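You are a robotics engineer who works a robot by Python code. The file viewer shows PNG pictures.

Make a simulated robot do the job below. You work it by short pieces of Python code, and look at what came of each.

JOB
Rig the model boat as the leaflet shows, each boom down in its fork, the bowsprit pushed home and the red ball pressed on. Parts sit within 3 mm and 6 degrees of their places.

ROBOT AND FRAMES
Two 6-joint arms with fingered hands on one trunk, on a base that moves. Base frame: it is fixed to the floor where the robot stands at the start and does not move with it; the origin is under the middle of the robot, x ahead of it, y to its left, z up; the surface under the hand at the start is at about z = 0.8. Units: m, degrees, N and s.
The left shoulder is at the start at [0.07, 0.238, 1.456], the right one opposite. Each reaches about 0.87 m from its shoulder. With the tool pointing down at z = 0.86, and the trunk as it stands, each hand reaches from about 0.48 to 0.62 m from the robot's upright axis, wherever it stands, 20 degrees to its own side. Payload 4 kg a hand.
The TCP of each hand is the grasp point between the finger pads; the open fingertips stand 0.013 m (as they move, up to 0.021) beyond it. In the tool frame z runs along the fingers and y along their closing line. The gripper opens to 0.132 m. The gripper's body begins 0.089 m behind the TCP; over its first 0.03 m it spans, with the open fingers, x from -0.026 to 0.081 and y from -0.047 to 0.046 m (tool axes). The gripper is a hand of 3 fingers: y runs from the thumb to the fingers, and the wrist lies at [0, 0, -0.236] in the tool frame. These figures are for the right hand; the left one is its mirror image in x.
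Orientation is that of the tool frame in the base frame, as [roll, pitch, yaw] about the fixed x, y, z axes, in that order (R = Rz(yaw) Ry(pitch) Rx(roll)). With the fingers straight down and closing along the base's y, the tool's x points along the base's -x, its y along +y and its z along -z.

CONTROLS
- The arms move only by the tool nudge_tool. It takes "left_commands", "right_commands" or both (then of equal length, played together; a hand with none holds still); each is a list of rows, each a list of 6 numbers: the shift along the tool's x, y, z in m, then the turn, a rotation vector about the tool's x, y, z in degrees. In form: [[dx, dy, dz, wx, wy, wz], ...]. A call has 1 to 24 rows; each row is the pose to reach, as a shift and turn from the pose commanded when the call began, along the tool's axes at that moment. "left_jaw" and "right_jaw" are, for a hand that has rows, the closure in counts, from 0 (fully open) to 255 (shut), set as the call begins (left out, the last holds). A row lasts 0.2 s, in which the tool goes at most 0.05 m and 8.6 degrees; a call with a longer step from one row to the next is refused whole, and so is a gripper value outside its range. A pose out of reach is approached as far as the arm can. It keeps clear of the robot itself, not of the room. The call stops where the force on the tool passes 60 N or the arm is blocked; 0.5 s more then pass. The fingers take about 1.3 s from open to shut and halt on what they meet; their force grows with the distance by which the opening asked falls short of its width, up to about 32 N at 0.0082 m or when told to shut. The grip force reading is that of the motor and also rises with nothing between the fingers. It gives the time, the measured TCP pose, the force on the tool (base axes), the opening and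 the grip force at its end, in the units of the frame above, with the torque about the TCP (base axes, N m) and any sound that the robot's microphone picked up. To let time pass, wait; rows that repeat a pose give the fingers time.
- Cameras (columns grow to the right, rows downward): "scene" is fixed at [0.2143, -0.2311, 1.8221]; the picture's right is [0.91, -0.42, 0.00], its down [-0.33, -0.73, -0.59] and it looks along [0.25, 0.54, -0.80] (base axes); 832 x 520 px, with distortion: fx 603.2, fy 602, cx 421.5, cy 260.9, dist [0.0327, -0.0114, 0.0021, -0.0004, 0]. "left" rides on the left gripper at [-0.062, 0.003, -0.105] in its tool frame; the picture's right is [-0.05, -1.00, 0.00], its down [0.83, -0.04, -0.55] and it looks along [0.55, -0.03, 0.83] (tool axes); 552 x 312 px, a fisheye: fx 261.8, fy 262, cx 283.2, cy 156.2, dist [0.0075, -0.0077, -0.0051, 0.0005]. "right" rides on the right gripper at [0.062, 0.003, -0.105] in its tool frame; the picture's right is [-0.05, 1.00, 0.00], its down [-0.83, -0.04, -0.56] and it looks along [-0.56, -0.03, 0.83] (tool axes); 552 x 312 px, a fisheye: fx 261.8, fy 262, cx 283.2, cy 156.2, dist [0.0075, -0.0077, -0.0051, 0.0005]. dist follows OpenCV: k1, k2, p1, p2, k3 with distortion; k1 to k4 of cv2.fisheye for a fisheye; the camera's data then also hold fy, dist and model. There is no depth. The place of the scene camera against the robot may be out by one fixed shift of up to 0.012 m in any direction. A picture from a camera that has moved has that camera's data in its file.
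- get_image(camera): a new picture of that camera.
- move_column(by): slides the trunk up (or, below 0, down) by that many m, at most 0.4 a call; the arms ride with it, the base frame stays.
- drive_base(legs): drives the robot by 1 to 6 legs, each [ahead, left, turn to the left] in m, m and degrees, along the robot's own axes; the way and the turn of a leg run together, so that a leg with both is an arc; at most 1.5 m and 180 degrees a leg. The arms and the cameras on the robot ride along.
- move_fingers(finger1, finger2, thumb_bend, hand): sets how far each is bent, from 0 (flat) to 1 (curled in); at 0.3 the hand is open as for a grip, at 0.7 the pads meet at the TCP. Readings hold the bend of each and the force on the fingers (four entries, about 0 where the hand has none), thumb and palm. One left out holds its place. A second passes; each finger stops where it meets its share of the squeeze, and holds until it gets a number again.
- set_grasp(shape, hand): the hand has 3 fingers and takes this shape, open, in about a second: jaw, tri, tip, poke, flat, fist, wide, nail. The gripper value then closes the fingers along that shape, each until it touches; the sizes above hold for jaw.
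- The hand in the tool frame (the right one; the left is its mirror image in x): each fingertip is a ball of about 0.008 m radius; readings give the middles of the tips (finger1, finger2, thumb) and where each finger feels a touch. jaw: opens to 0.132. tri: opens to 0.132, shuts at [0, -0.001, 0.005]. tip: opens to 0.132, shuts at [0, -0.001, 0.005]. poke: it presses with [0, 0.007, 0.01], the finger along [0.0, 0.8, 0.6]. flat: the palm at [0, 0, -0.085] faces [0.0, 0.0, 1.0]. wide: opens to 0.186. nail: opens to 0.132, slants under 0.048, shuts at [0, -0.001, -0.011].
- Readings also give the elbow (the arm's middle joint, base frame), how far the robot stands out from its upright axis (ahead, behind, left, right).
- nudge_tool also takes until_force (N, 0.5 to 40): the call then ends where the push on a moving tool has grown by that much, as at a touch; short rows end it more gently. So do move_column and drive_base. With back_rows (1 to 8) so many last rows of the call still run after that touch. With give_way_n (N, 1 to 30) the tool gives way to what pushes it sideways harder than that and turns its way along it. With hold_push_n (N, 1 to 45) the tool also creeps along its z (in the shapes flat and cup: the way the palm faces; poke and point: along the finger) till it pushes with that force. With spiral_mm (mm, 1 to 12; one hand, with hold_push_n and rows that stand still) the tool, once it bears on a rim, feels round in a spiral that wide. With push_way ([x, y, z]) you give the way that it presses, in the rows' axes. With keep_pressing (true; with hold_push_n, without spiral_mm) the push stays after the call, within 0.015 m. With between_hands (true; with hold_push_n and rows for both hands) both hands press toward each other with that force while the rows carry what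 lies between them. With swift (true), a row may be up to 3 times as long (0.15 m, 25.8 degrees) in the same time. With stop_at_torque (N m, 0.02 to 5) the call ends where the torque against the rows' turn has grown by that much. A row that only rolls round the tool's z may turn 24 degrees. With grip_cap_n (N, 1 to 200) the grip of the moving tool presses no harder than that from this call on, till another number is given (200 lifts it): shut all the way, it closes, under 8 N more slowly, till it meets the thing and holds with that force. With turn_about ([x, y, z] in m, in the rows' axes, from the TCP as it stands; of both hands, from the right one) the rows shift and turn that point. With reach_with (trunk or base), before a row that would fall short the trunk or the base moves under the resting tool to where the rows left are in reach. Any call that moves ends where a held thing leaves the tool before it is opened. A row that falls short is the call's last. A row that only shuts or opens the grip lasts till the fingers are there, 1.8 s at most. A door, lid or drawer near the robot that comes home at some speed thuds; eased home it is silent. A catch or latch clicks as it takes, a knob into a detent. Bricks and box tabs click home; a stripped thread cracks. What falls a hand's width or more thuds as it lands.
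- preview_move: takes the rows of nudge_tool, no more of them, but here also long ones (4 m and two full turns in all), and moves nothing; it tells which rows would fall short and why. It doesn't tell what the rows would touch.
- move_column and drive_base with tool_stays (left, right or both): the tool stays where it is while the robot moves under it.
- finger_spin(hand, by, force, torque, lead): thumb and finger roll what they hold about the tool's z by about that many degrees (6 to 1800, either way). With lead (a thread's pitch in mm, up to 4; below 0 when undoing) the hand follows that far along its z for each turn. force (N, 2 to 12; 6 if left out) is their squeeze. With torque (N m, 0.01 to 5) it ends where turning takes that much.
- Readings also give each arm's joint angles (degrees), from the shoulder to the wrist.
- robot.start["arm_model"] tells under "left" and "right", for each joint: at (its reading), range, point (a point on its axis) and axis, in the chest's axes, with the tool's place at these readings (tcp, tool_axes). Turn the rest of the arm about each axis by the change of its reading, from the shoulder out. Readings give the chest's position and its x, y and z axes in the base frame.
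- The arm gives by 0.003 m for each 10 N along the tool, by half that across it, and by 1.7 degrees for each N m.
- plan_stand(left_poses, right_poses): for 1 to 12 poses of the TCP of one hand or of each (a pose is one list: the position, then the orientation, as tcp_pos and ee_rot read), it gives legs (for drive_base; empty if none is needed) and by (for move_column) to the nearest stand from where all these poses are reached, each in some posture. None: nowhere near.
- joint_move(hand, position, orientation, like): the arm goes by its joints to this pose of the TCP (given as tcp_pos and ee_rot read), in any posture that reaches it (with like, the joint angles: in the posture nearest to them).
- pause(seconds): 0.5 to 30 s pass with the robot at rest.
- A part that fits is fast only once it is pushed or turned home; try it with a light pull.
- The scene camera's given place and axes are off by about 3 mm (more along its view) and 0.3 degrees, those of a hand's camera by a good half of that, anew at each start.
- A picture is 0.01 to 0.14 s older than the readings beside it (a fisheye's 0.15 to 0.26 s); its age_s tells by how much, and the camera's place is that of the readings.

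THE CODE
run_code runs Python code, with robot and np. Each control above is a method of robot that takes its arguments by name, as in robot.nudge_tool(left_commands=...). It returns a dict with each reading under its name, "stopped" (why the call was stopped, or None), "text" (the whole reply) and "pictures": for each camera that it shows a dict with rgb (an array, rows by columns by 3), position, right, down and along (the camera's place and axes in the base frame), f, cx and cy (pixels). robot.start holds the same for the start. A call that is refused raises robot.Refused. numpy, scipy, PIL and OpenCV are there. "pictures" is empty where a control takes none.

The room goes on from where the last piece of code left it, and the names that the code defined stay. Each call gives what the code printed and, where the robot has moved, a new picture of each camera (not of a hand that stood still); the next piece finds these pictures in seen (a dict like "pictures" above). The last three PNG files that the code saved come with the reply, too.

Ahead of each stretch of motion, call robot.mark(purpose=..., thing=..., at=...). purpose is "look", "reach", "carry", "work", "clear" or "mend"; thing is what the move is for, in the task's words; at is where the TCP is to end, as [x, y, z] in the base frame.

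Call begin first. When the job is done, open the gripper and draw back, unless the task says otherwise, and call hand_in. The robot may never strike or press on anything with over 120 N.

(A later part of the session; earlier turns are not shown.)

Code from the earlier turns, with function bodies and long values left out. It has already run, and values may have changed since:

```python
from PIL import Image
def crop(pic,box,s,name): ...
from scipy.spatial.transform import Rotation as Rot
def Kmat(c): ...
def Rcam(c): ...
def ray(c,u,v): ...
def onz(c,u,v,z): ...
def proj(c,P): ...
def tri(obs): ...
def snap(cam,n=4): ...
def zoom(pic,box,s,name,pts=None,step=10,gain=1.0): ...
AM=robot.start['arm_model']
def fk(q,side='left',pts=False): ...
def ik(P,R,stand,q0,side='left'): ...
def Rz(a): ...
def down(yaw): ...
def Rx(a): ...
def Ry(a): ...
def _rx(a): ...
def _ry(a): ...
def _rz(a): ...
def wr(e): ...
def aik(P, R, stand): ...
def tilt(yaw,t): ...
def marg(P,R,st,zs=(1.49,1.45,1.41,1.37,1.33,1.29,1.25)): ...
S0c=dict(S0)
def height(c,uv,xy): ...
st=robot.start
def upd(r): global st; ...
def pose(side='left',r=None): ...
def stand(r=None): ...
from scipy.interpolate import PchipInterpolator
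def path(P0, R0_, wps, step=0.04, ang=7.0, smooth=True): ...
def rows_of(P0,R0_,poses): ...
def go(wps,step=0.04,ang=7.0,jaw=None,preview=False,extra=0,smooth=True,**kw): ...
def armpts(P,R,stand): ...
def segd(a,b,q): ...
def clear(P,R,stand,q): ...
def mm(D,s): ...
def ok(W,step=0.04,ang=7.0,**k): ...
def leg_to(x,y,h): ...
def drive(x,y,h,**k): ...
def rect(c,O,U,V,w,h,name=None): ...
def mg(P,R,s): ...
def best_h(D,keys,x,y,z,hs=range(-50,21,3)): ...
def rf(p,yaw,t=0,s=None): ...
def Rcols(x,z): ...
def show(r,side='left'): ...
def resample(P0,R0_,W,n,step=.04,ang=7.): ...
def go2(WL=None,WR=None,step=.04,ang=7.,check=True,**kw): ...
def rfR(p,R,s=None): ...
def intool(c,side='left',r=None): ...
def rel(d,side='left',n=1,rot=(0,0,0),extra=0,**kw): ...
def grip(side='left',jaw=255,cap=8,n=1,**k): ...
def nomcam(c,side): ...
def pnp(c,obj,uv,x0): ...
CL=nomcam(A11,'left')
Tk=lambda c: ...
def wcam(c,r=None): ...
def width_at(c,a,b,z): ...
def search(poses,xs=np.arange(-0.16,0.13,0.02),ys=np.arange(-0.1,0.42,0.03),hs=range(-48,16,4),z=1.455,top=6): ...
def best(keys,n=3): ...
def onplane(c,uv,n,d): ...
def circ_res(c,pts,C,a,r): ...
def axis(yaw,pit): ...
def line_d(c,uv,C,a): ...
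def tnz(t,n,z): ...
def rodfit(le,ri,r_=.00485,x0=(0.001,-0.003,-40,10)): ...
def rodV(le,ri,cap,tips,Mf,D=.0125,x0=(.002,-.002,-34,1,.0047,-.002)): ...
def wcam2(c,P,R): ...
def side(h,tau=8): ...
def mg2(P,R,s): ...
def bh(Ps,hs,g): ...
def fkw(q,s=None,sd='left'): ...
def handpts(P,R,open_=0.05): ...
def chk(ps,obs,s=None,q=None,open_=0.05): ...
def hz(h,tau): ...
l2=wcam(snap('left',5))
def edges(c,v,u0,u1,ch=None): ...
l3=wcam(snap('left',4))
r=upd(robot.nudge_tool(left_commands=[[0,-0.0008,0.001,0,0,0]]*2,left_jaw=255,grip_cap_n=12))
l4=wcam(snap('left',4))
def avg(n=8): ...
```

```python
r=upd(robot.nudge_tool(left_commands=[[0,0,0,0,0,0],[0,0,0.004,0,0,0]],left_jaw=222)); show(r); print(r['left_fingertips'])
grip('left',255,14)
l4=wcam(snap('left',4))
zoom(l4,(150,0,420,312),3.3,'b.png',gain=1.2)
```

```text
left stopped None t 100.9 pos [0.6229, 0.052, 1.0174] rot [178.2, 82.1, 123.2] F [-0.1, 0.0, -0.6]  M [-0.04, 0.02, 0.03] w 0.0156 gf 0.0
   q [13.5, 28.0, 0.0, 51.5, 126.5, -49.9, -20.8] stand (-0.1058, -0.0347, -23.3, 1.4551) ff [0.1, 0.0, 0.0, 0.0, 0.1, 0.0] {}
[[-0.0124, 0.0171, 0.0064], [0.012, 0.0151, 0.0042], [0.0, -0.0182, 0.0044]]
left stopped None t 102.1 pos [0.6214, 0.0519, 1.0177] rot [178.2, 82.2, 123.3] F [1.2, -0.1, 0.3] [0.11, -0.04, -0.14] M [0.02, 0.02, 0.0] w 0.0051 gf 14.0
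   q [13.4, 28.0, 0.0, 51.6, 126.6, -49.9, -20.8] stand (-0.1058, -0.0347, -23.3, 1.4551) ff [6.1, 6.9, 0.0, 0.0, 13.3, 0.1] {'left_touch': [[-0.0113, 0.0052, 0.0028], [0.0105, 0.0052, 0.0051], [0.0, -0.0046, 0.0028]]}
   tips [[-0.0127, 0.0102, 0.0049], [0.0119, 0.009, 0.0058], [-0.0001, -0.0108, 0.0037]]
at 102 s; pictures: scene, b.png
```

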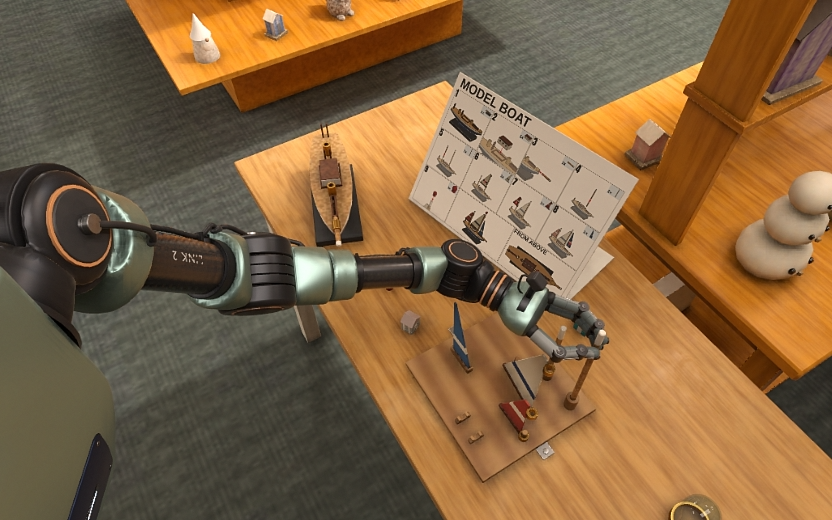

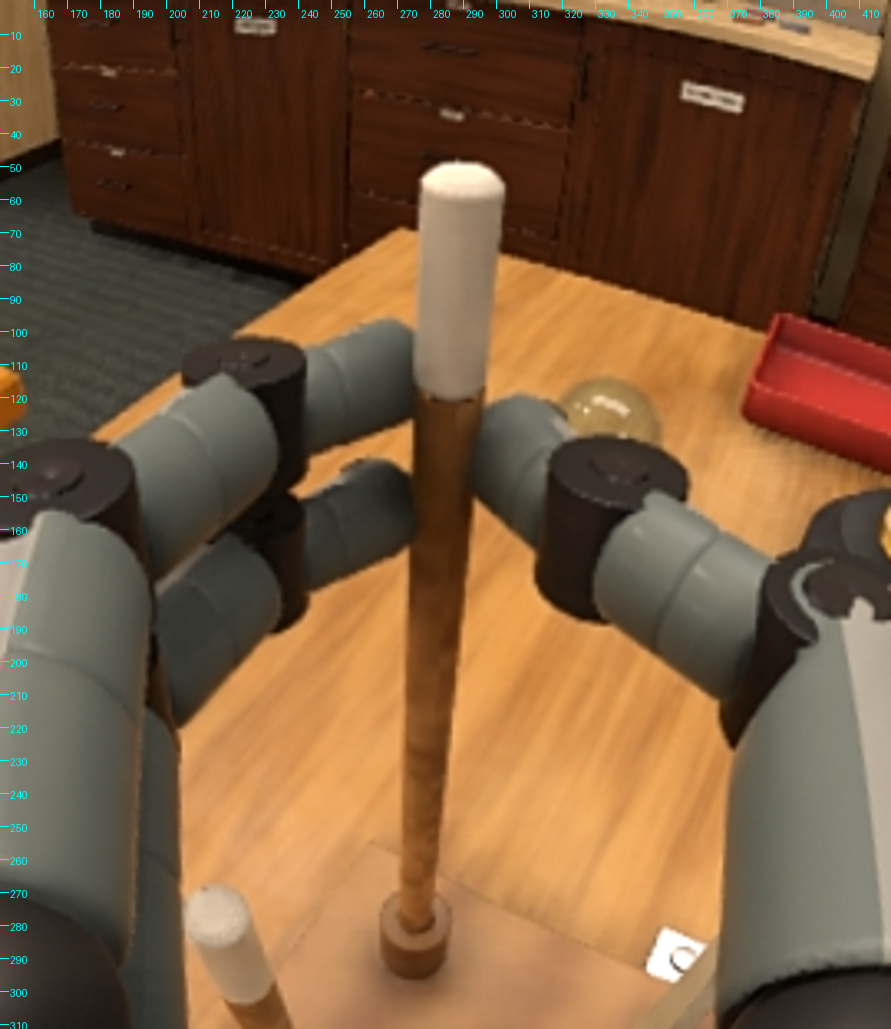

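```python
P,Rn=pose(); s=stand(); q=np.array(st['left_joint angles'])
Pup=P+[0,0,0.2]
print(ok([(Pup,Rn)]))
qup,_=ik(Pup,Rn,s,q); print(qup.round())
print(np.array(AM['left']['range']))
for s2 in ((0.07,-0.02,0,1.455),(0.03,0.03,-6,1.455)):
    Pd,Rd=fkw(qup,s2); print(Pd.round(3))
    W=[(np.array([0.399,0.63,1.15]),side(70,8))]
    Wd=Pd-0.236*Rd[:,2]; We=W[0][0]-0.236*W[0][1][:,2]; h0=np.degrees(np.arctan2(Rd[1,2],Rd[0,2]))
    ps=[]
    for t in np.linspace(0,1,12):
        Rr=side(h0+(70-h0)*t,8); ps.append((Wd+(We-Wd)*t+0.236*Rr[:,2],Rr))
    ps.append((np.array([0.399,0.63,1.08]),side(70,8)))
    chk(ps,[np.array([0.484,0.243,0.97])],s=s2,q=qup)
```

```text
True
[  5.  46.   0.  90. 114. -34.  22.]
[[ -66.  170.]
 [ -23.  147.]
 [   0.    0.]
 [   2.  144.]
 [-164.  164.]
 [-115.  115.]
 [-172.  172.]]
[0.704 0.347 1.218]
[0.704 0.347 1.217] [ 0.84 -0.52 -0.14] [  5.  46.   0.  90. 113. -34.  23.] 0.0 minz 1.187 [0.273] [np.float64(0.296)]
[0.704 0.375 1.211] [ 0.92 -0.38 -0.14] [  1.  49.   0.  94. 109. -23.  29.] 0.0 minz 1.181 [0.276] [np.float64(0.287)]
[0.698 0.406 1.205] [ 0.96 -0.22 -0.14] [ -4.  51.   0.  97.  92. -12.  48.] 0.0 minz 1.175 [0.279] [np.float64(0.279)]
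[0.687 0.438 1.199] [ 0.99 -0.07 -0.14] [ -8.  53.   0. 100.  17.  -7. 126.] 0.0 minz 1.169 [0.278] [np.float64(0.272)]
[0.67  0.47  1.192] [ 0.99  0.09 -0.14] [-13.  56.   0. 103. -26. -16. 172.] 0.003 minz 1.163 [0.277] [np.float64(0.266)]
[0.646 0.502 1.186] [ 0.96  0.25 -0.14] [-16.  57.   0. 107. -25. -31. 172.] 0.076 minz 1.157 [0.277] [np.float64(0.261)]
[0.617 0.532 1.18 ] [ 0.91  0.4  -0.14] [-17.  55.   0. 110. -27. -45. 172.] 0.134 minz 1.151 [0.278] [np.float64(0.257)]
[0.582 0.559 1.174] [ 0.83  0.54 -0.14] [-18.  53.   0. 111. -30. -57. 172.] 0.182 minz 1.145 [0.274] [np.float64(0.253)]
[0.542 0.584 1.168] [ 0.73  0.67 -0.14] [-19.  51.   0. 112. -33. -69. 172.] 0.228 minz 1.139 [0.272] [np.float64(0.251)]
[0.498 0.604 1.162] [ 0.62  0.78 -0.14] [-20.  49.   0. 112. -35. -79. 172.] 0.275 minz 1.133 [0.271] [np.float64(0.251)]
[0.45  0.62  1.156] [ 0.48  0.86 -0.14] [-21.  48.   0. 111. -38. -89. 172.] 0.325 minz 1.127 [0.272] [np.float64(0.251)]
[0.399 0.63  1.15 ] [ 0.34  0.93 -0.14] [-23.  47.   0. 111. -40. -98. 172.] 0.38 minz 1.12 [0.274] [np.float64(0.252)]
[0.399 0.63  1.08 ] [ 0.34  0.93 -0.14] [-22.  40.   0. 103. -41. -88. 172.] 0.39 minz 1.05 [0.233] [np.float64(0.21)]
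[0.699 0.329 1.218]
[0.698 0.329 1.217] [ 0.78 -0.6  -0.14] [  5.  46.   0.  90. 113. -34.  23.] 0.0 minz 1.187 [0.266] [np.float64(0.297)]
[0.702 0.357 1.211] [ 0.88 -0.46 -0.14] [  1.  48.   0.  94. 107. -22.  31.] 0.0 minz 1.181 [0.27] [np.float64(0.288)]
[0.7   0.388 1.205] [ 0.94 -0.31 -0.14] [ -4.  50.   0.  97.  85. -11.  55.] 0.0 minz 1.175 [0.274] [np.float64(0.28)]
[0.692 0.421 1.199] [ 0.98 -0.14 -0.14] [ -8.  53.   0. 101.   7.  -9. 135.] 0.0 minz 1.169 [0.275] [np.float64(0.272)]
[0.676 0.456 1.192] [ 0.99  0.03 -0.14] [-13.  55.   0. 104. -26. -19. 171.] 0.0 minz 1.163 [0.274] [np.float64(0.266)]
[0.654 0.49  1.186] [ 0.97  0.19 -0.14] [-16.  55.   0. 108. -27. -34. 172.] 0.064 minz 1.157 [0.274] [np.float64(0.26)]
[0.625 0.522 1.18 ] [ 0.92  0.36 -0.14] [-17.  53.   0. 111. -29. -49. 172.] 0.118 minz 1.151 [0.276] [np.float64(0.256)]
[0.59  0.553 1.174] [ 0.85  0.51 -0.14] [-18.  51.   0. 112. -32. -61. 172.] 0.164 minz 1.145 [0.274] [np.float64(0.253)]
[0.549 0.579 1.168] [ 0.75  0.65 -0.14] [-19.  49.   0. 113. -35. -73. 172.] 0.207 minz 1.139 [0.272] [np.float64(0.251)]
[0.503 0.602 1.162] [ 0.63  0.76 -0.14] [-20.  47.   0. 114. -38. -83. 172.] 0.252 minz 1.133 [0.271] [np.float64(0.25)]
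[0.453 0.619 1.156] [ 0.49  0.86 -0.14] [-22.  45.   0. 113. -41. -94. 172.] 0.3 minz 1.127 [0.272] [np.float64(0.25)]
[0.399 0.63  1.15 ] [ 0.34  0.93 -0.14] [ -24.   44.    0.  113.  -43. -103.  172.] 0.354 minz 1.12 [0.274] [np.float64(0.252)]
[0.399 0.63  1.08 ] [ 0.34  0.93 -0.14] [-23.  37.   0. 105. -45. -93. 172.] 0.379 minz 1.05 [0.233] [np.float64(0.21)]
at 102 s; pictures: scene
```

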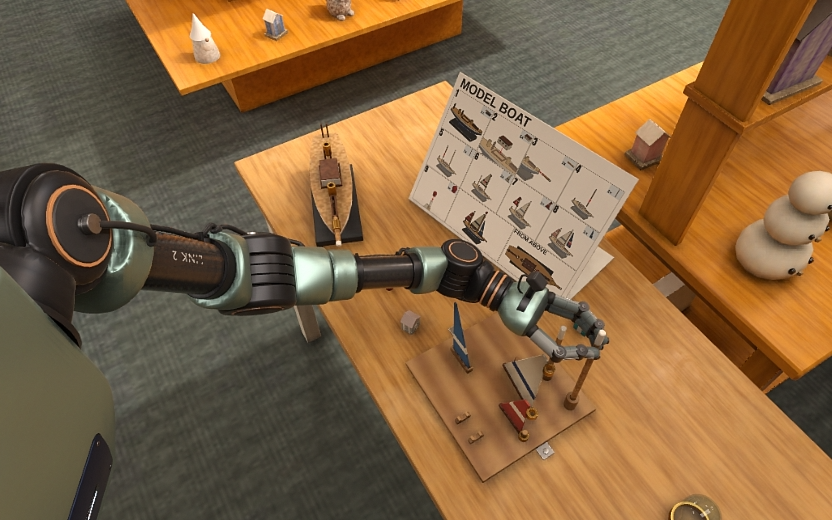

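```python
for s2 in ((0.07,-0.02,0,1.455),(0.03,0.03,-6,1.455),(0.0,0.05,-5,1.455),(0.03,0.08,-10,1.455),(0.05,0.05,-5,1.455)):
    print(s2)
    print('  main',[(h,round(mg2(np.array([0.399,0.63,1.13]),side(h,8),s2)),round(mg2(np.array([0.399,0.63,1.07]),side(h,8),s2))) for h in (20,30,40,50,60,70)])
    print('  miz pick',[(h,round(mg2(np.array([0.616,0.114,0.95]),side(h,8),s2))) for h in (-60,-65,-70,-80,-90)])
    print('  miz place',[(h,round(mg2(np.array([0.431,0.753,1.06]),side(h,8),s2)),round(mg2(np.array([0.431,0.753,1.0]),side(h,8),s2))) for h in (-20,0,10,20,30,40)])
```

```text
(0.07, -0.02, 0, 1.455)
  main [(20, -99, -5), (30, -99, -1), (40, -99, 7), (50, -99, 15), (60, -99, 24), (70, 19, 32)]
  miz pick [(-60, 17), (-65, 13), (-70, 8), (-80, -99), (-90, -99)]
  miz place [(-20, -99, -99), (0, -99, -99), (10, 13, -99), (20, 20, 9), (30, 18, 17), (40, 19, 17)]
(0.03, 0.03, -6, 1.455)
  main [(20, -99, -9), (30, -99, -2), (40, -99, 7), (50, -99, 16), (60, 11, 25), (70, 19, 31)]
  miz pick [(-60, 16), (-65, 12), (-70, 6), (-80, -99), (-90, -99)]
  miz place [(-20, -99, -99), (0, 13, -99), (10, 19, 10), (20, 14, 18), (30, 12, 22), (40, 15, 24)]
(0.0, 0.05, -5, 1.455)
  main [(20, -99, 2), (30, -99, 9), (40, -99, 17), (50, 13, 25), (60, 25, 34), (70, 24, 34)]
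  miz pick [(-60, 9), (-65, -99), (-70, -99), (-80, -99), (-90, -99)]
  miz place [(-20, -99, -99), (0, 16, -99), (10, 19, 14), (20, 17, 20), (30, 18, 18), (40, 20, 21)]
(0.03, 0.08, -10, 1.455)
  main [(20, -99, -11), (30, -99, -3), (40, -99, 5), (50, -99, 13), (60, 12, 22), (70, 13, 25)]
  miz pick [(-60, 16), (-65, 16), (-70, 12), (-80, -99), (-90, -99)]
  miz place [(-20, -99, -99), (0, 10, 12), (10, 2, 20), (20, -1, 21), (30, 0, 20), (40, 5, 23)]
(0.05, 0.05, -5, 1.455)
  main [(20, -99, -9), (30, -99, -2), (40, -99, 6), (50, -99, 15), (60, 13, 23), (70, 18, 30)]
  miz pick [(-60, 14), (-65, 15), (-70, 12), (-80, -99), (-90, -99)]
  miz place [(-20, -99, -99), (0, 18, 3), (10, 13, 16), (20, 8, 22), (30, 7, 25), (40, 11, 27)]
at 102 s; pictures: none, as the robot has not moved
```

```python
s2=(0.05,0.0,-3,1.455)
Pe=np.array([0.399,0.626,1.145]); Re=side(72,8)
qe,e=ik(Pe,Re,s2,[-23,47,0,111,140,98,14]); print(qe.round(),e)
for t in np.linspace(0,1,9):
    Pq,Rq=fkw(qup+(qe-qup)*t,s2); foot=Pq+Rq@[0.205,0,0.033]
    print(Pq.round(3),Rq[:,0].round(2),foot.round(3))
robot.mark(purpose='carry',thing='long mast',at=[0.399,0.626,1.085])
P,Rn=pose()
up=Rn.T@[0,0,1.]
rows=[[float(v) for v in np.r_[up*z,0,0,0]] for z in (0.006,0.016,0.03,0.048,0.075,0.11,0.15,0.18,0.195)]
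r=upd(robot.nudge_tool(left_commands=rows)); show(r); print(r['left_fingertips'])
l5=wcam(snap('left',5))
zoom(l5,(230,230,330,312),9,'b.png',gain=1.3,step=5)
```

```text
[-41.  64.   0. 117. 151.  97.  27.] 2.8299849306260665e-13
[0.702 0.334 1.218] [-0.11  0.08 -0.99] [0.707 0.331 1.01 ]
[0.706 0.373 1.219] [-0.08 -0.01 -1.  ] [0.72  0.358 1.013]
[0.699 0.418 1.216] [-0.05 -0.09 -0.99] [0.721 0.393 1.011]
[0.679 0.465 1.206] [-0.02 -0.15 -0.99] [0.709 0.435 1.003]
[0.647 0.511 1.192] [ 0.01 -0.19 -0.98] [0.681 0.48  0.989]
[0.602 0.553 1.175] [ 0.03 -0.21 -0.98] [0.636 0.526 0.972]
[0.544 0.587 1.158] [ 0.03 -0.21 -0.98] [0.573 0.568 0.954]
[0.475 0.612 1.147] [ 0.01 -0.18 -0.98] [0.494 0.604 0.94 ]
[0.399 0.626 1.145] [-0.04 -0.13 -0.99] [0.4   0.63  0.937]
left stopped None t 104.3 pos [0.6231, 0.052, 1.2123] rot [178.5, 82.1, 123.6] F [-0.3, 0.1, 0.4]  M [0.0, -0.01, 0.0] w 0.0056 gf 14.5
   q [4.4, 47.3, 0.0, 91.1, 114.7, -33.5, 21.5] stand (-0.1058, -0.0347, -23.3, 1.4541) ff [6.0, 6.7, 0.0, 0.0, 13.0, 0.0] {'left_touch': [[-0.0108, 0.0045, 0.0024], [0.0111, 0.0053, 0.0052], [-0.0002, -0.0048, 0.0031]]}
[[-0.0127, 0.0102, 0.0049], [0.0119, 0.009, 0.0058], [-0.0001, -0.0108, 0.0037]]
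at 104 s; pictures: scene, left, b.png
```

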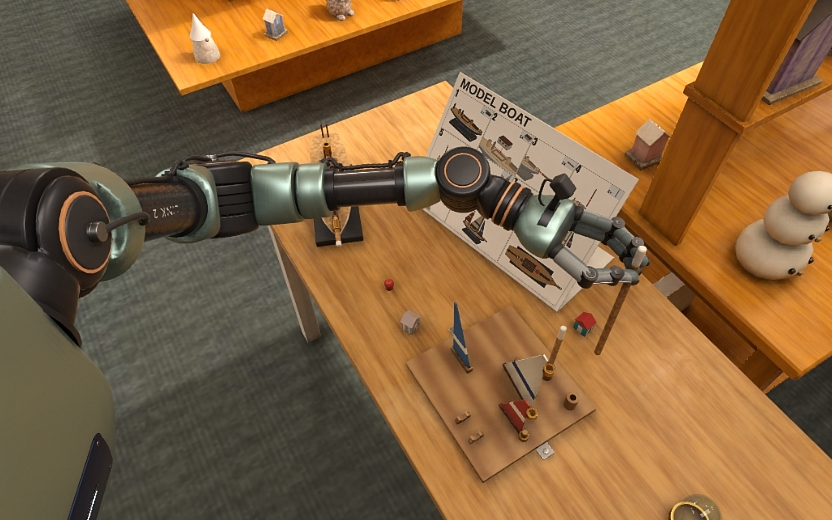

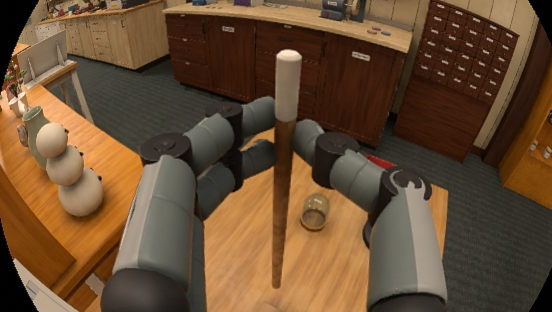

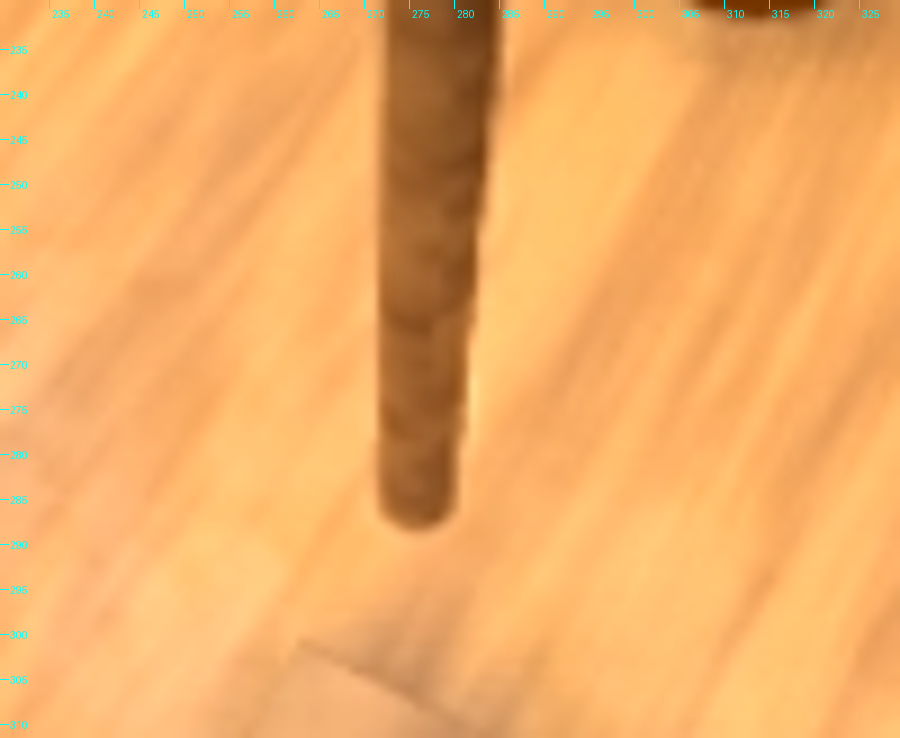

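```python
sc5=snap('scene',6)
zoom(sc5,(580,235,660,365),7,'a.png',gain=1.3,step=5)
for s2 in ((0.05,0.0,-3,1.455),(0.07,-0.02,0,1.455),(0.03,0.03,-3,1.455),(0.04,0.04,-3,1.455),(0.02,0.02,-4,1.455),(0.04,0.06,-6,1.455)):
    print(s2,'miz',round(mg2(np.array([0.616,0.114,0.95]),side(-65,8),s2)),[(h,round(mg2(np.array([0.431,0.753,1.07]),side(h,8),s2)),round(mg2(np.array([0.431,0.753,1.0]),side(h,8),s2))) for h in (10,20,30)])
    for h in (72,80):
        print('   ',h,[ik(np.array([0.399,0.626,z]),side(h,8),s2,qe)[0].round().tolist() for z in (1.15,1.11)])
```

```text
(0.05, 0.0, -3, 1.455) miz 13 [(10, 18, -99), (20, 16, 14), (30, 14, 20)]
    72 [[-42.0, 66.0, 0.0, 118.0, 153.0, 99.0, 28.0], [-35.0, 51.0, 0.0, 111.0, 141.0, 90.0, 21.0]]
    80 [[-31.0, 55.0, 0.0, 115.0, 148.0, 101.0, 17.0], [-27.0, 44.0, 0.0, 108.0, 139.0, 94.0, 14.0]]
(0.07, -0.02, 0, 1.455) miz 13 [(10, 15, -99), (20, 18, 9), (30, 16, 17)]
    72 [[-42.0, 68.0, 0.0, 117.0, 153.0, 96.0, 29.0], [-35.0, 52.0, 0.0, 111.0, 141.0, 86.0, 21.0]]
    80 [[-31.0, 56.0, 0.0, 114.0, 148.0, 98.0, 17.0], [-27.0, 45.0, 0.0, 108.0, 139.0, 91.0, 14.0]]
(0.03, 0.03, -3, 1.455) miz 9 [(10, 17, 11), (20, 15, 19), (30, 15, 18)]
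    72 [[-32.0, 51.0, 0.0, 119.0, 142.0, 95.0, 13.0], [-29.0, 41.0, 0.0, 112.0, 134.0, 88.0, 11.0]]
    80 [[-23.0, 43.0, 0.0, 115.0, 138.0, 99.0, 5.0], [-21.0, 36.0, 0.0, 108.0, 131.0, 93.0, 7.0]]
(0.04, 0.04, -3, 1.455) miz 12 [(10, 16, 14), (20, 12, 21), (30, 11, 20)]
    72 [[-33.0, 50.0, 0.0, 121.0, 140.0, 97.0, 12.0], [-30.0, 40.0, 0.0, 114.0, 132.0, 89.0, 11.0]]
    80 [[-25.0, 42.0, 0.0, 117.0, 136.0, 100.0, 5.0], [-23.0, 34.0, 0.0, 110.0, 130.0, 93.0, 6.0]]
(0.02, 0.02, -4, 1.455) miz 6 [(10, 18, 6), (20, 16, 16), (30, 15, 18)]
    72 [[-32.0, 55.0, 0.0, 117.0, 146.0, 96.0, 16.0], [-29.0, 44.0, 0.0, 110.0, 137.0, 88.0, 14.0]]
    80 [[-23.0, 46.0, 0.0, 113.0, 141.0, 99.0, 8.0], [-21.0, 38.0, 0.0, 106.0, 134.0, 93.0, 9.0]]
(0.04, 0.06, -6, 1.455) miz 15 [(10, 6, 17), (20, 1, 23), (30, 2, 25)]
    72 [[-37.0, 51.0, 0.0, 123.0, 141.0, 102.0, 16.0], [-34.0, 41.0, 0.0, 116.0, 133.0, 93.0, 13.0]]
    80 [[-29.0, 43.0, 0.0, 120.0, 137.0, 105.0, 8.0], [-27.0, 35.0, 0.0, 113.0, 131.0, 98.0, 9.0]]
at 104 s; pictures: a.png
```

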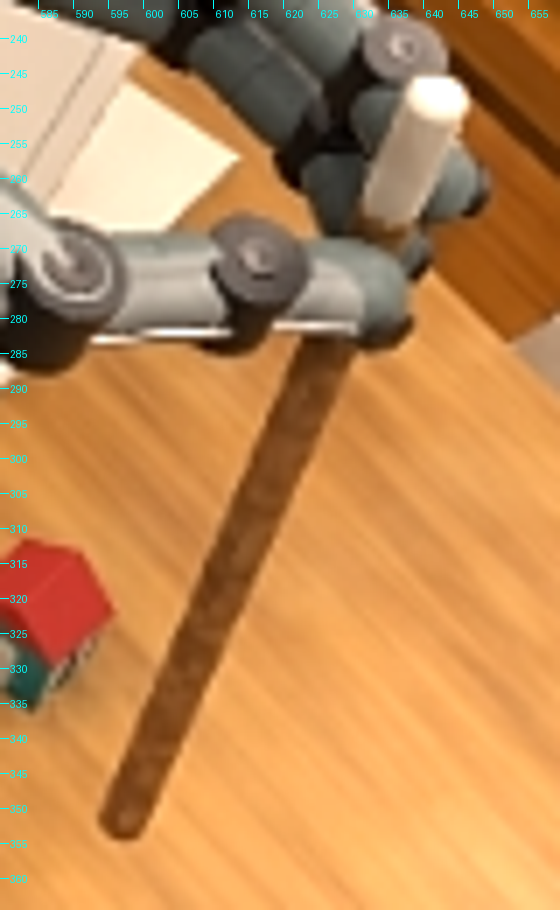

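```python
P,Rn=pose(); tips=P+np.array(st['left_fingertips'])@Rn.T; print(proj(S0c,tips))
off=proj(S0c,tips)[2]-[632,274.5]; print(off)
f,e=tri([(l5,276,284.3),(S0c,597+off[0],351.7+off[1])]); print(f,e,Rn.T@(f-P))
t_,e=tri([(l5,289.3,52.5),(S0c,639.8+off[0],248.3+off[1])]); print(t_,e,Rn.T@(t_-P),np.linalg.norm(t_-f),(t_-f)/np.linalg.norm(t_-f))
drive(0.04,0.035,-3)
```

```text
[[645.1213 266.6646]
 [637.0549 277.9138]
 [634.2932 283.6073]]
[2.2932 9.1073]
[0.6268 0.042  1.0008] [array([0.8, 1.5]), array([ 1.4, -0.2])] [ 0.2081 -0.0034  0.0393]
[0.6216 0.0521 1.2541] [array([4.2, 4.3]), array([ 1.3, -1.5])] [-0.0413 -0.001  -0.0066] 0.25359313452274906 [-0.0206  0.0395  0.999 ]
leg [ 0.127  0.102 20.3  ]
left stopped None t 106.4 pos [0.6916, 0.3721, 1.2132] rot [178.7, 82.1, 144.2] F [-0.6, 1.5, 0.6]  M [-0.03, 0.0, -0.02] w 0.0055 gf 14.3
   q [4.3, 47.3, 0.0, 91.0, 115.2, -33.5, 21.1] stand (0.0412, 0.0347, -2.5, 1.4548) ff [6.7, 6.5, 0.1, 0.1, 13.3, 0.0] {'left_touch': [[-0.0108, 0.0046, 0.0032], [0.0108, 0.0053, 0.0054], [-0.0001, -0.0051, 0.0032]]}
at 106 s; pictures: scene, right, left
```

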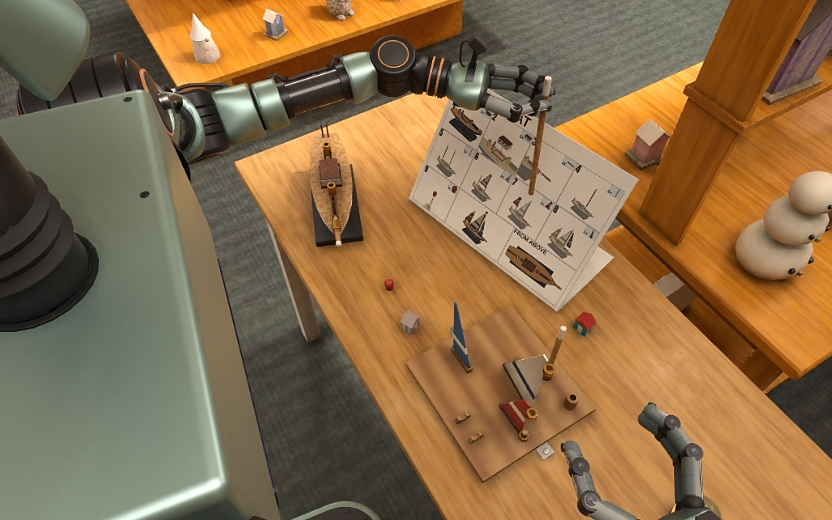

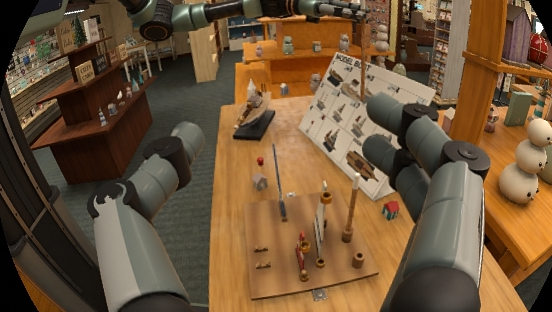

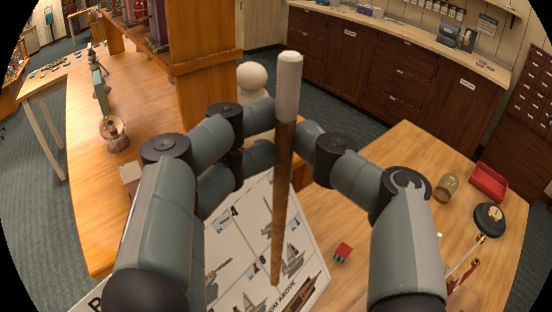

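```python
s=stand(); q=np.array(st['left_joint angles'])
Re=side(75,9.3); Pe=np.array([0.399,0.63,1.147])-0.004*Re[:,2]
qe,e=ik(Pe,Re,s,[-30,47,0,118,140,98,10]); print(qe.round(),e)
def leafd(p):  # distance in front of the leaflet's face
    a=(p[0]-0.567)*0.939+(p[1]-0.634)*0.345; return ((p[2]-0.8)*0.15-a*0.264)/np.hypot(0.15,0.264)
for t in np.linspace(0,1,9):
    Pq,Rq=fkw(q+(qe-q)*t,s); foot=Pq+Rq@[0.206,-0.003,0.038]
    print(Pq.round(3),Rq[:,0].round(2),foot.round(3),round(leafd(foot),3))
def eul(R): return [float(v) for v in Rot.from_matrix(R).as_euler('xyz',degrees=True)]
r=upd(robot.joint_move(hand='left',position=[float(v) for v in Pe],orientation=eul(Re),like=[float(v) for v in qe])); show(r)
l6=wcam(snap('left',6))
zoom(l6,(225,215,335,312),9,'b.png',gain=1.3,step=5)
```

```text
[-30.  48.   0. 119. 141.  98.  10.] 7.885144773133944e-11
[0.686 0.374 1.218] [-0.11  0.08 -0.99] [0.693 0.367 1.008] 0.08
[0.695 0.404 1.226] [-0.04  0.01 -1.  ] [0.72  0.388 1.019] 0.057
[0.692 0.441 1.229] [ 0.01 -0.05 -1.  ] [0.731 0.422 1.025] 0.04
[0.676 0.483 1.226] [ 0.05 -0.09 -0.99] [0.725 0.464 1.023] 0.032
[0.646 0.525 1.215] [ 0.08 -0.11 -0.99] [0.699 0.511 1.013] 0.035
[0.601 0.564 1.198] [ 0.08 -0.13 -0.99] [0.652 0.555 0.995] 0.051
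[0.544 0.596 1.179] [ 0.06 -0.14 -0.99] [0.585 0.593 0.974] 0.083
[0.475 0.617 1.161] [ 0.02 -0.14 -0.99] [0.501 0.619 0.953] 0.134
[0.398 0.626 1.148] [-0.04 -0.16 -0.99] [0.402 0.629 0.938] 0.204
Traceback (most recent call last):
  File "code106", line 10, in <module>
    r=upd(robot.joint_move(hand='left',position=[float(v) for v in Pe],orientation=eul(Re),like=[float(v) for v in qe])); show(r)
          ~~~~~~~~~~~~~~~~^^^^^^^^^^^^^^^^^^^^^^^^^^^^^^^^^^^^^^^^^^^^^^^^^^^^^^^^^^^^^^^^^^^^^^^^^^^^^^^^^^^^^^^^^^^^^
Refused: it found no way there; nothing moved
at 106 s; pictures: scene
```

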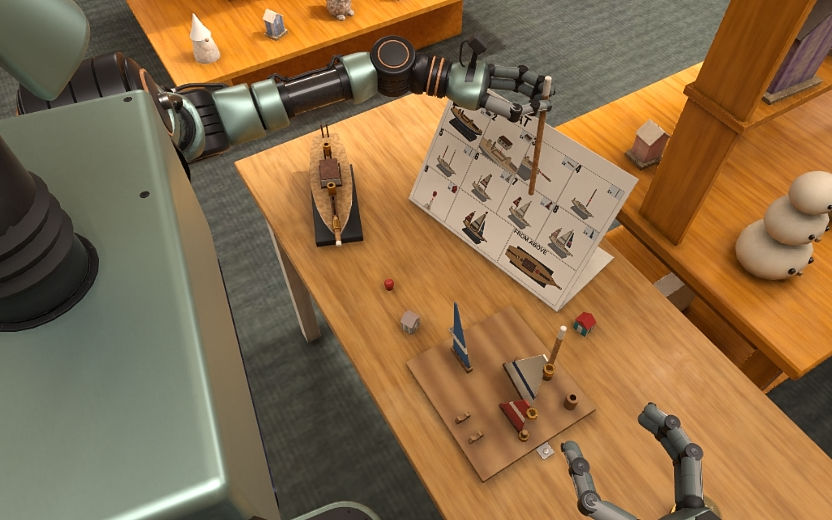

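```python
def jpath(qs,n,s=None):
    qs=np.array(qs,float); u=np.linspace(0,1,len(qs)); f=PchipInterpolator(u,qs)
    return [fkw(f(t),s) for t in np.linspace(0,1,n+1)]
ps=jpath([q,qe],22)
rows=rows_of(*ps[0],ps[1:])
pv=robot.preview_move(left_commands=rows); print(pv['text'])
print(robot.plan_stand(left_poses=[[*map(float,Pe),*eul(Re)]])['text'])
for h in (75,65,55,45):
    R_=side(h,9.3); P_=np.array([0.399,0.63,1.147])-0.004*R_[:,2]
    print(h,robot.plan_stand(left_poses=[[*map(float,P_),*eul(R_)],[*map(float,P_-[0,0,0.07]),*eul(R_)]])['text'])
```

```text
every row is in reach
left fingertips at the last pose, as now bent (base frame): [[0.397, 0.633, 1.156], [0.395, 0.63, 1.132], [0.416, 0.625, 1.144]]
legs: []
by: 0.0
75 legs: []
by: 0.0
65 legs: []
by: 0.0
55 legs: [[-0.075, 0.0, 0.0]]
by: 0.0
45 legs: [[0.0, 0.075, 0.0]]
by: 0.0
at 106 s; pictures: scene
```

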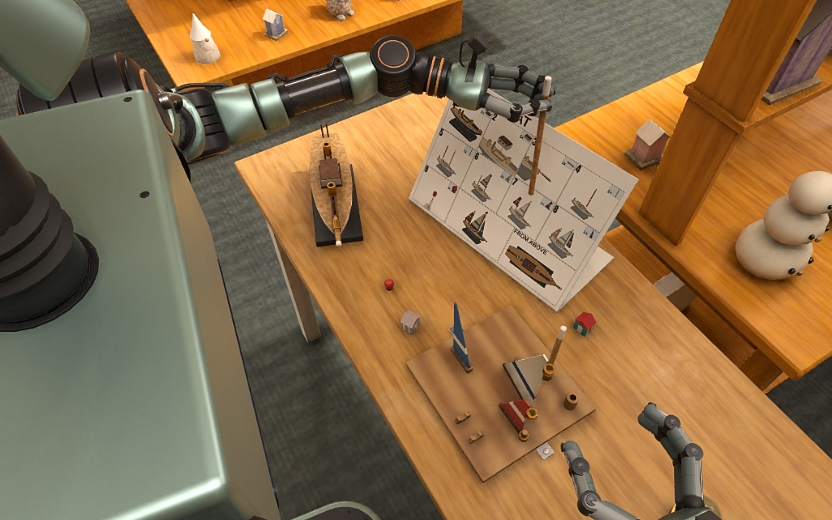

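```python
def jrows(qs,n,Pe,Re,ease=True):
    qs=np.array(qs,float); f=PchipInterpolator(np.linspace(0,1,len(qs)),qs)
    ts=np.linspace(0,1,n+1)
    if ease: ts=0.7*ts+0.3*(0.5-0.5*np.cos(np.pi*ts))
    ps=[fkw(f(t)) for t in ts]; P0,R0=pose()
    d0=P0-ps[0][0]; d1=Pe-ps[-1][0]; w0=Rot.from_matrix(R0@ps[0][1].T).as_rotvec(); w1=Rot.from_matrix(Re@ps[-1][1].T).as_rotvec()
    out=[(p+d0*(1-t)+d1*t,Rot.from_rotvec(w0*(1-t)+w1*t).as_matrix()@R) for (p,R),t in zip(ps,ts)]
    return rows_of(P0,R0,out[1:]),out
qm=(q+qe)/2; qm[3]=112; qm[0]=-19; qm[1]=50
rows,ps=jrows([q,qm,qe],22,Pe,Re)
for Pq,Rq in ps[::2]:
    foot=Pq+Rq@[0.206,-0.003,0.038]; print(Pq.round(3),Rq[:,0].round(2),foot.round(3),round(leafd(foot),3))
pv=robot.preview_move(left_commands=rows)['text']; print(pv)
if 'every row' in pv and min(leafd(Pq+Rq@[0.206,-0.003,0.038]) for Pq,Rq in ps)>0.045:
    r=upd(robot.nudge_tool(left_commands=rows)); show(r)
    l6=wcam(snap('left',6))
    zoom(l6,(225,215,335,312),9,'b.png',gain=1.3,step=5)
```

```text
[0.692 0.372 1.213] [-0.11  0.08 -0.99] [0.698 0.365 1.004] 0.075
[0.689 0.379 1.216] [-0.08  0.05 -1.  ] [0.704 0.368 1.007] 0.07
[0.683 0.389 1.218] [-0.05  0.01 -1.  ] [0.707 0.375 1.01 ] 0.067
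[0.674 0.405 1.22 ] [-0.02 -0.02 -1.  ] [0.706 0.388 1.013] 0.066
[0.66  0.43  1.219] [ 0.01 -0.06 -1.  ] [0.699 0.411 1.014] 0.065
[0.64  0.463 1.213] [ 0.03 -0.09 -1.  ] [0.684 0.445 1.009] 0.065
[0.613 0.503 1.204] [ 0.04 -0.11 -0.99] [0.658 0.489 1.   ] 0.068
[0.576 0.541 1.191] [ 0.04 -0.13 -0.99] [0.619 0.531 0.986] 0.081
[0.533 0.573 1.178] [ 0.03 -0.14 -0.99] [0.569 0.569 0.971] 0.103
[0.486 0.598 1.165] [ 0.01 -0.14 -0.99] [0.512 0.598 0.957] 0.133
[0.44  0.616 1.155] [-0.02 -0.15 -0.99] [0.455 0.618 0.946] 0.168
[0.398 0.626 1.148] [-0.04 -0.16 -0.99] [0.402 0.629 0.938] 0.204
every row is in reach
left fingertips at the last pose, as now bent (base frame): [[0.391, 0.634, 1.159], [0.389, 0.63, 1.135], [0.409, 0.626, 1.147]]
left stopped None t 111.3 pos [0.3981, 0.6245, 1.1492] rot [179.7, 80.5, -105.1] F [0.3, -0.6, -0.3]  M [-0.02, -0.03, -0.01] w 0.0055 gf 13.9
   q [-31.4, 50.0, 0.0, 120.8, 142.9, 99.3, 11.4] stand (0.0411, 0.0346, -2.5, 1.4549) ff [6.3, 6.3, 0.1, 0.0, 13.0, 0.1] {'left_touch': [[-0.0104, 0.0038, 0.0029], [0.0109, 0.005, 0.0049], [0.0002, -0.005, 0.0031]]}
at 111 s; pictures: scene, right, left, b.png
```

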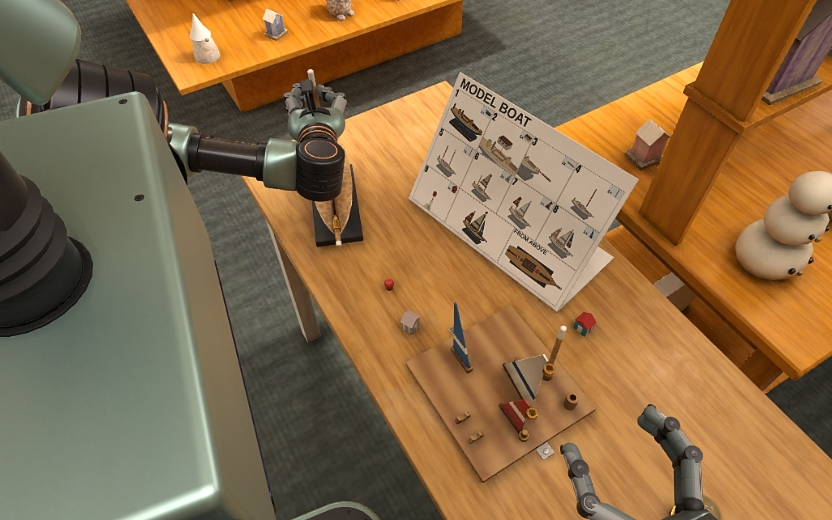

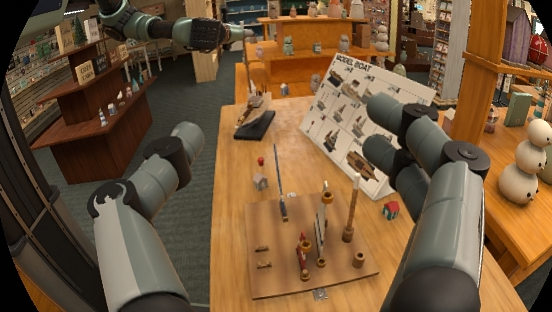

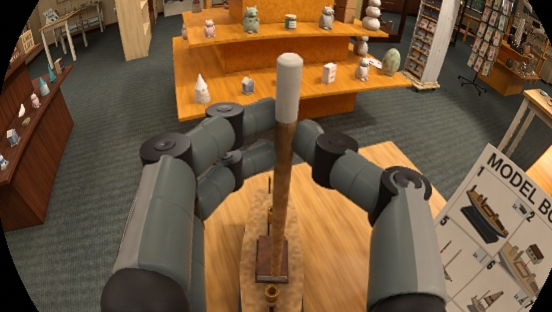

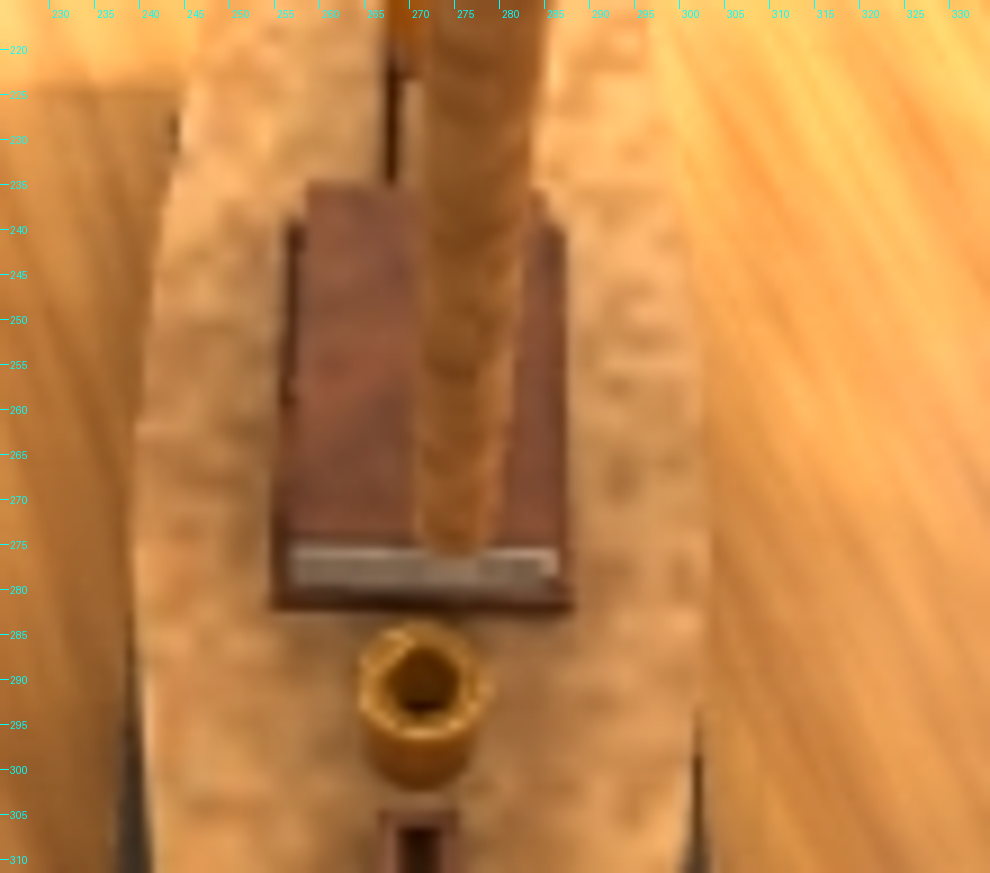

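```python
r=robot.get_image(camera='left'); print(r['taken'] if 'taken' in r else '',r['text'][:300])
l7=wcam(snap('left',6)); r7=snap('right',5); sc7=snap('scene',4)
a=np.hstack([l5['rgb'][30:312,245:310],l6['rgb'][30:312,245:310],l7['rgb'][30:312,245:310]])
Image.fromarray(np.clip(a*1.3,0,255).astype(np.uint8)).resize((195*4,282*4),Image.BICUBIC).save('a.png')
zoom(r7,(215,5,295,145),7,'b.png',gain=1.3,step=5)
print(onz(l7,272,290.3,0.905),onz(l7,272,290.3,0.91), width_at(l7,(264.7,290.5),(279.3,290.5),0.907))
```

```text
taken
[0.3987 0.6336 0.905 ] [0.3983 0.6321 0.91  ] 0.01789645751274419
at 111 s; pictures: a.png, b.png
```

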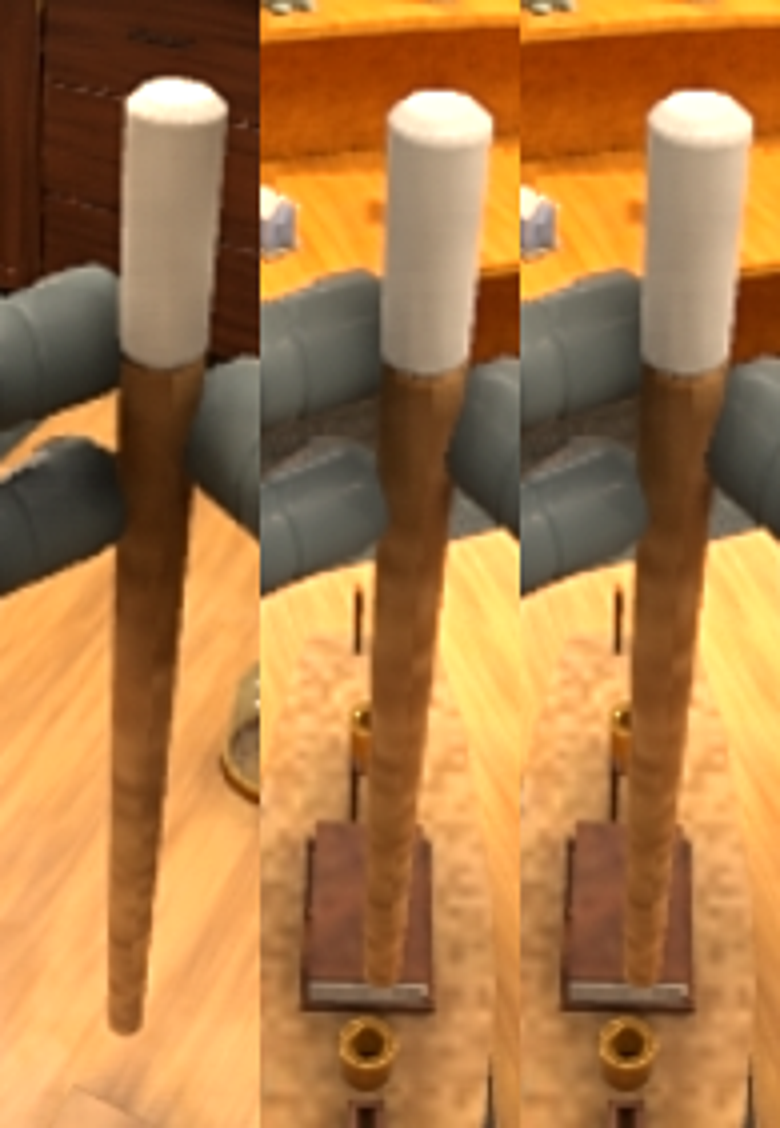

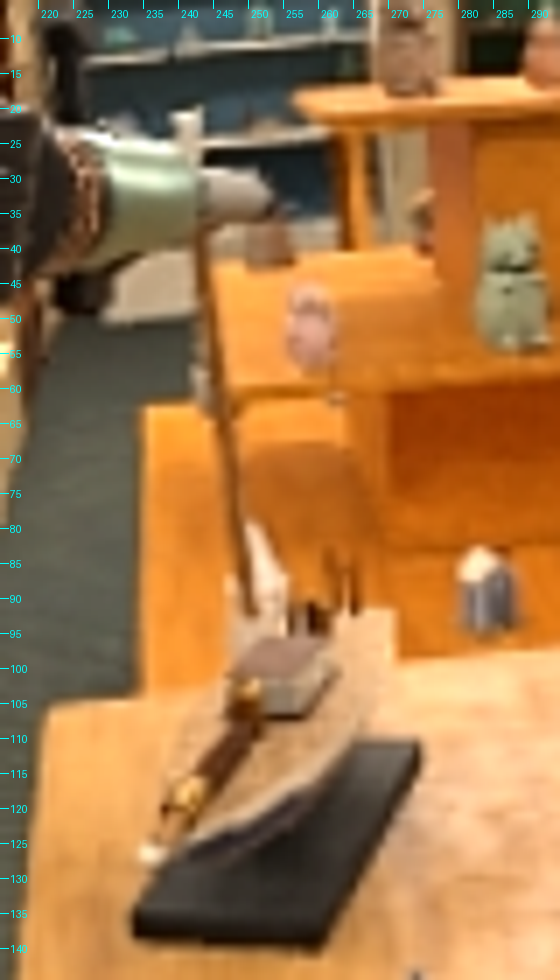

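```python
def foot_tool(u,v,L,g=(0,0,0.003)):
    o=np.array(CL['position']); d=ray(CL,u,v); d=d/np.linalg.norm(d); w=o-np.array(g)
    t=-(w@d)+np.sqrt((w@d)**2-w@w+L*L); return o+t*d
P,Rn=pose()
ft=foot_tool(275,272.6,0.207); m=(ft-[0,0,0.003]); m/=np.linalg.norm(m); print(ft.round(4),(P+Rn@ft).round(4),(Rn@m).round(3))
sock=onz(l7,272,290.3,0.906)
mw=Rn@m; axs=np.cross(mw,[0,0,-1]); dR=Rot.from_rotvec(axs/np.linalg.norm(axs)*np.arcsin(np.linalg.norm(axs))); print(dR.as_rotvec(degrees=True))
R1=dR.as_matrix()@Rn
los=R1@(ft-CL['position']); los/=np.linalg.norm(los); print(los)
P1=sock-los*0.010/abs(los[2])-R1@ft; print(P1,P1-P)
go2([(P1,R1)],step=0.012,ang=2.0,grip_cap_n=4)
l8=wcam(snap('left',6))
zoom(l8,(245,245,305,305),15,'b.png',gain=1.4,step=5)
```

```text
[ 0.2009 -0.001   0.0528] [0.4037 0.6426 0.9423] [ 0.023  0.074 -0.997]
[-4.2171  1.3385  0.    ]
[ 0.0853  0.279  -0.9565]
[0.397  0.6276 1.1237] [-0.0011  0.0031 -0.0255]
left stopped None t 112.3 pos [0.3966, 0.6291, 1.1221] rot [180.0, 76.2, -104.8] F [-0.4, 1.0, -0.3]  M [0.02, 0.02, -0.01] w 0.0043 gf 3.9
   q [-31.5, 50.0, 0.0, 118.6, 147.2, 96.7, 13.5] stand (0.0411, 0.0346, -2.5, 1.4549) ff [2.4, 2.7, 0.0, 0.0, 5.0, 0.2] {'left_touch': [[-0.0108, 0.0041, 0.0031], [0.0107, 0.0041, 0.0055], [-0.0003, -0.0055, 0.0043]]}
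at 112 s; pictures: scene, right, left, b.png
```

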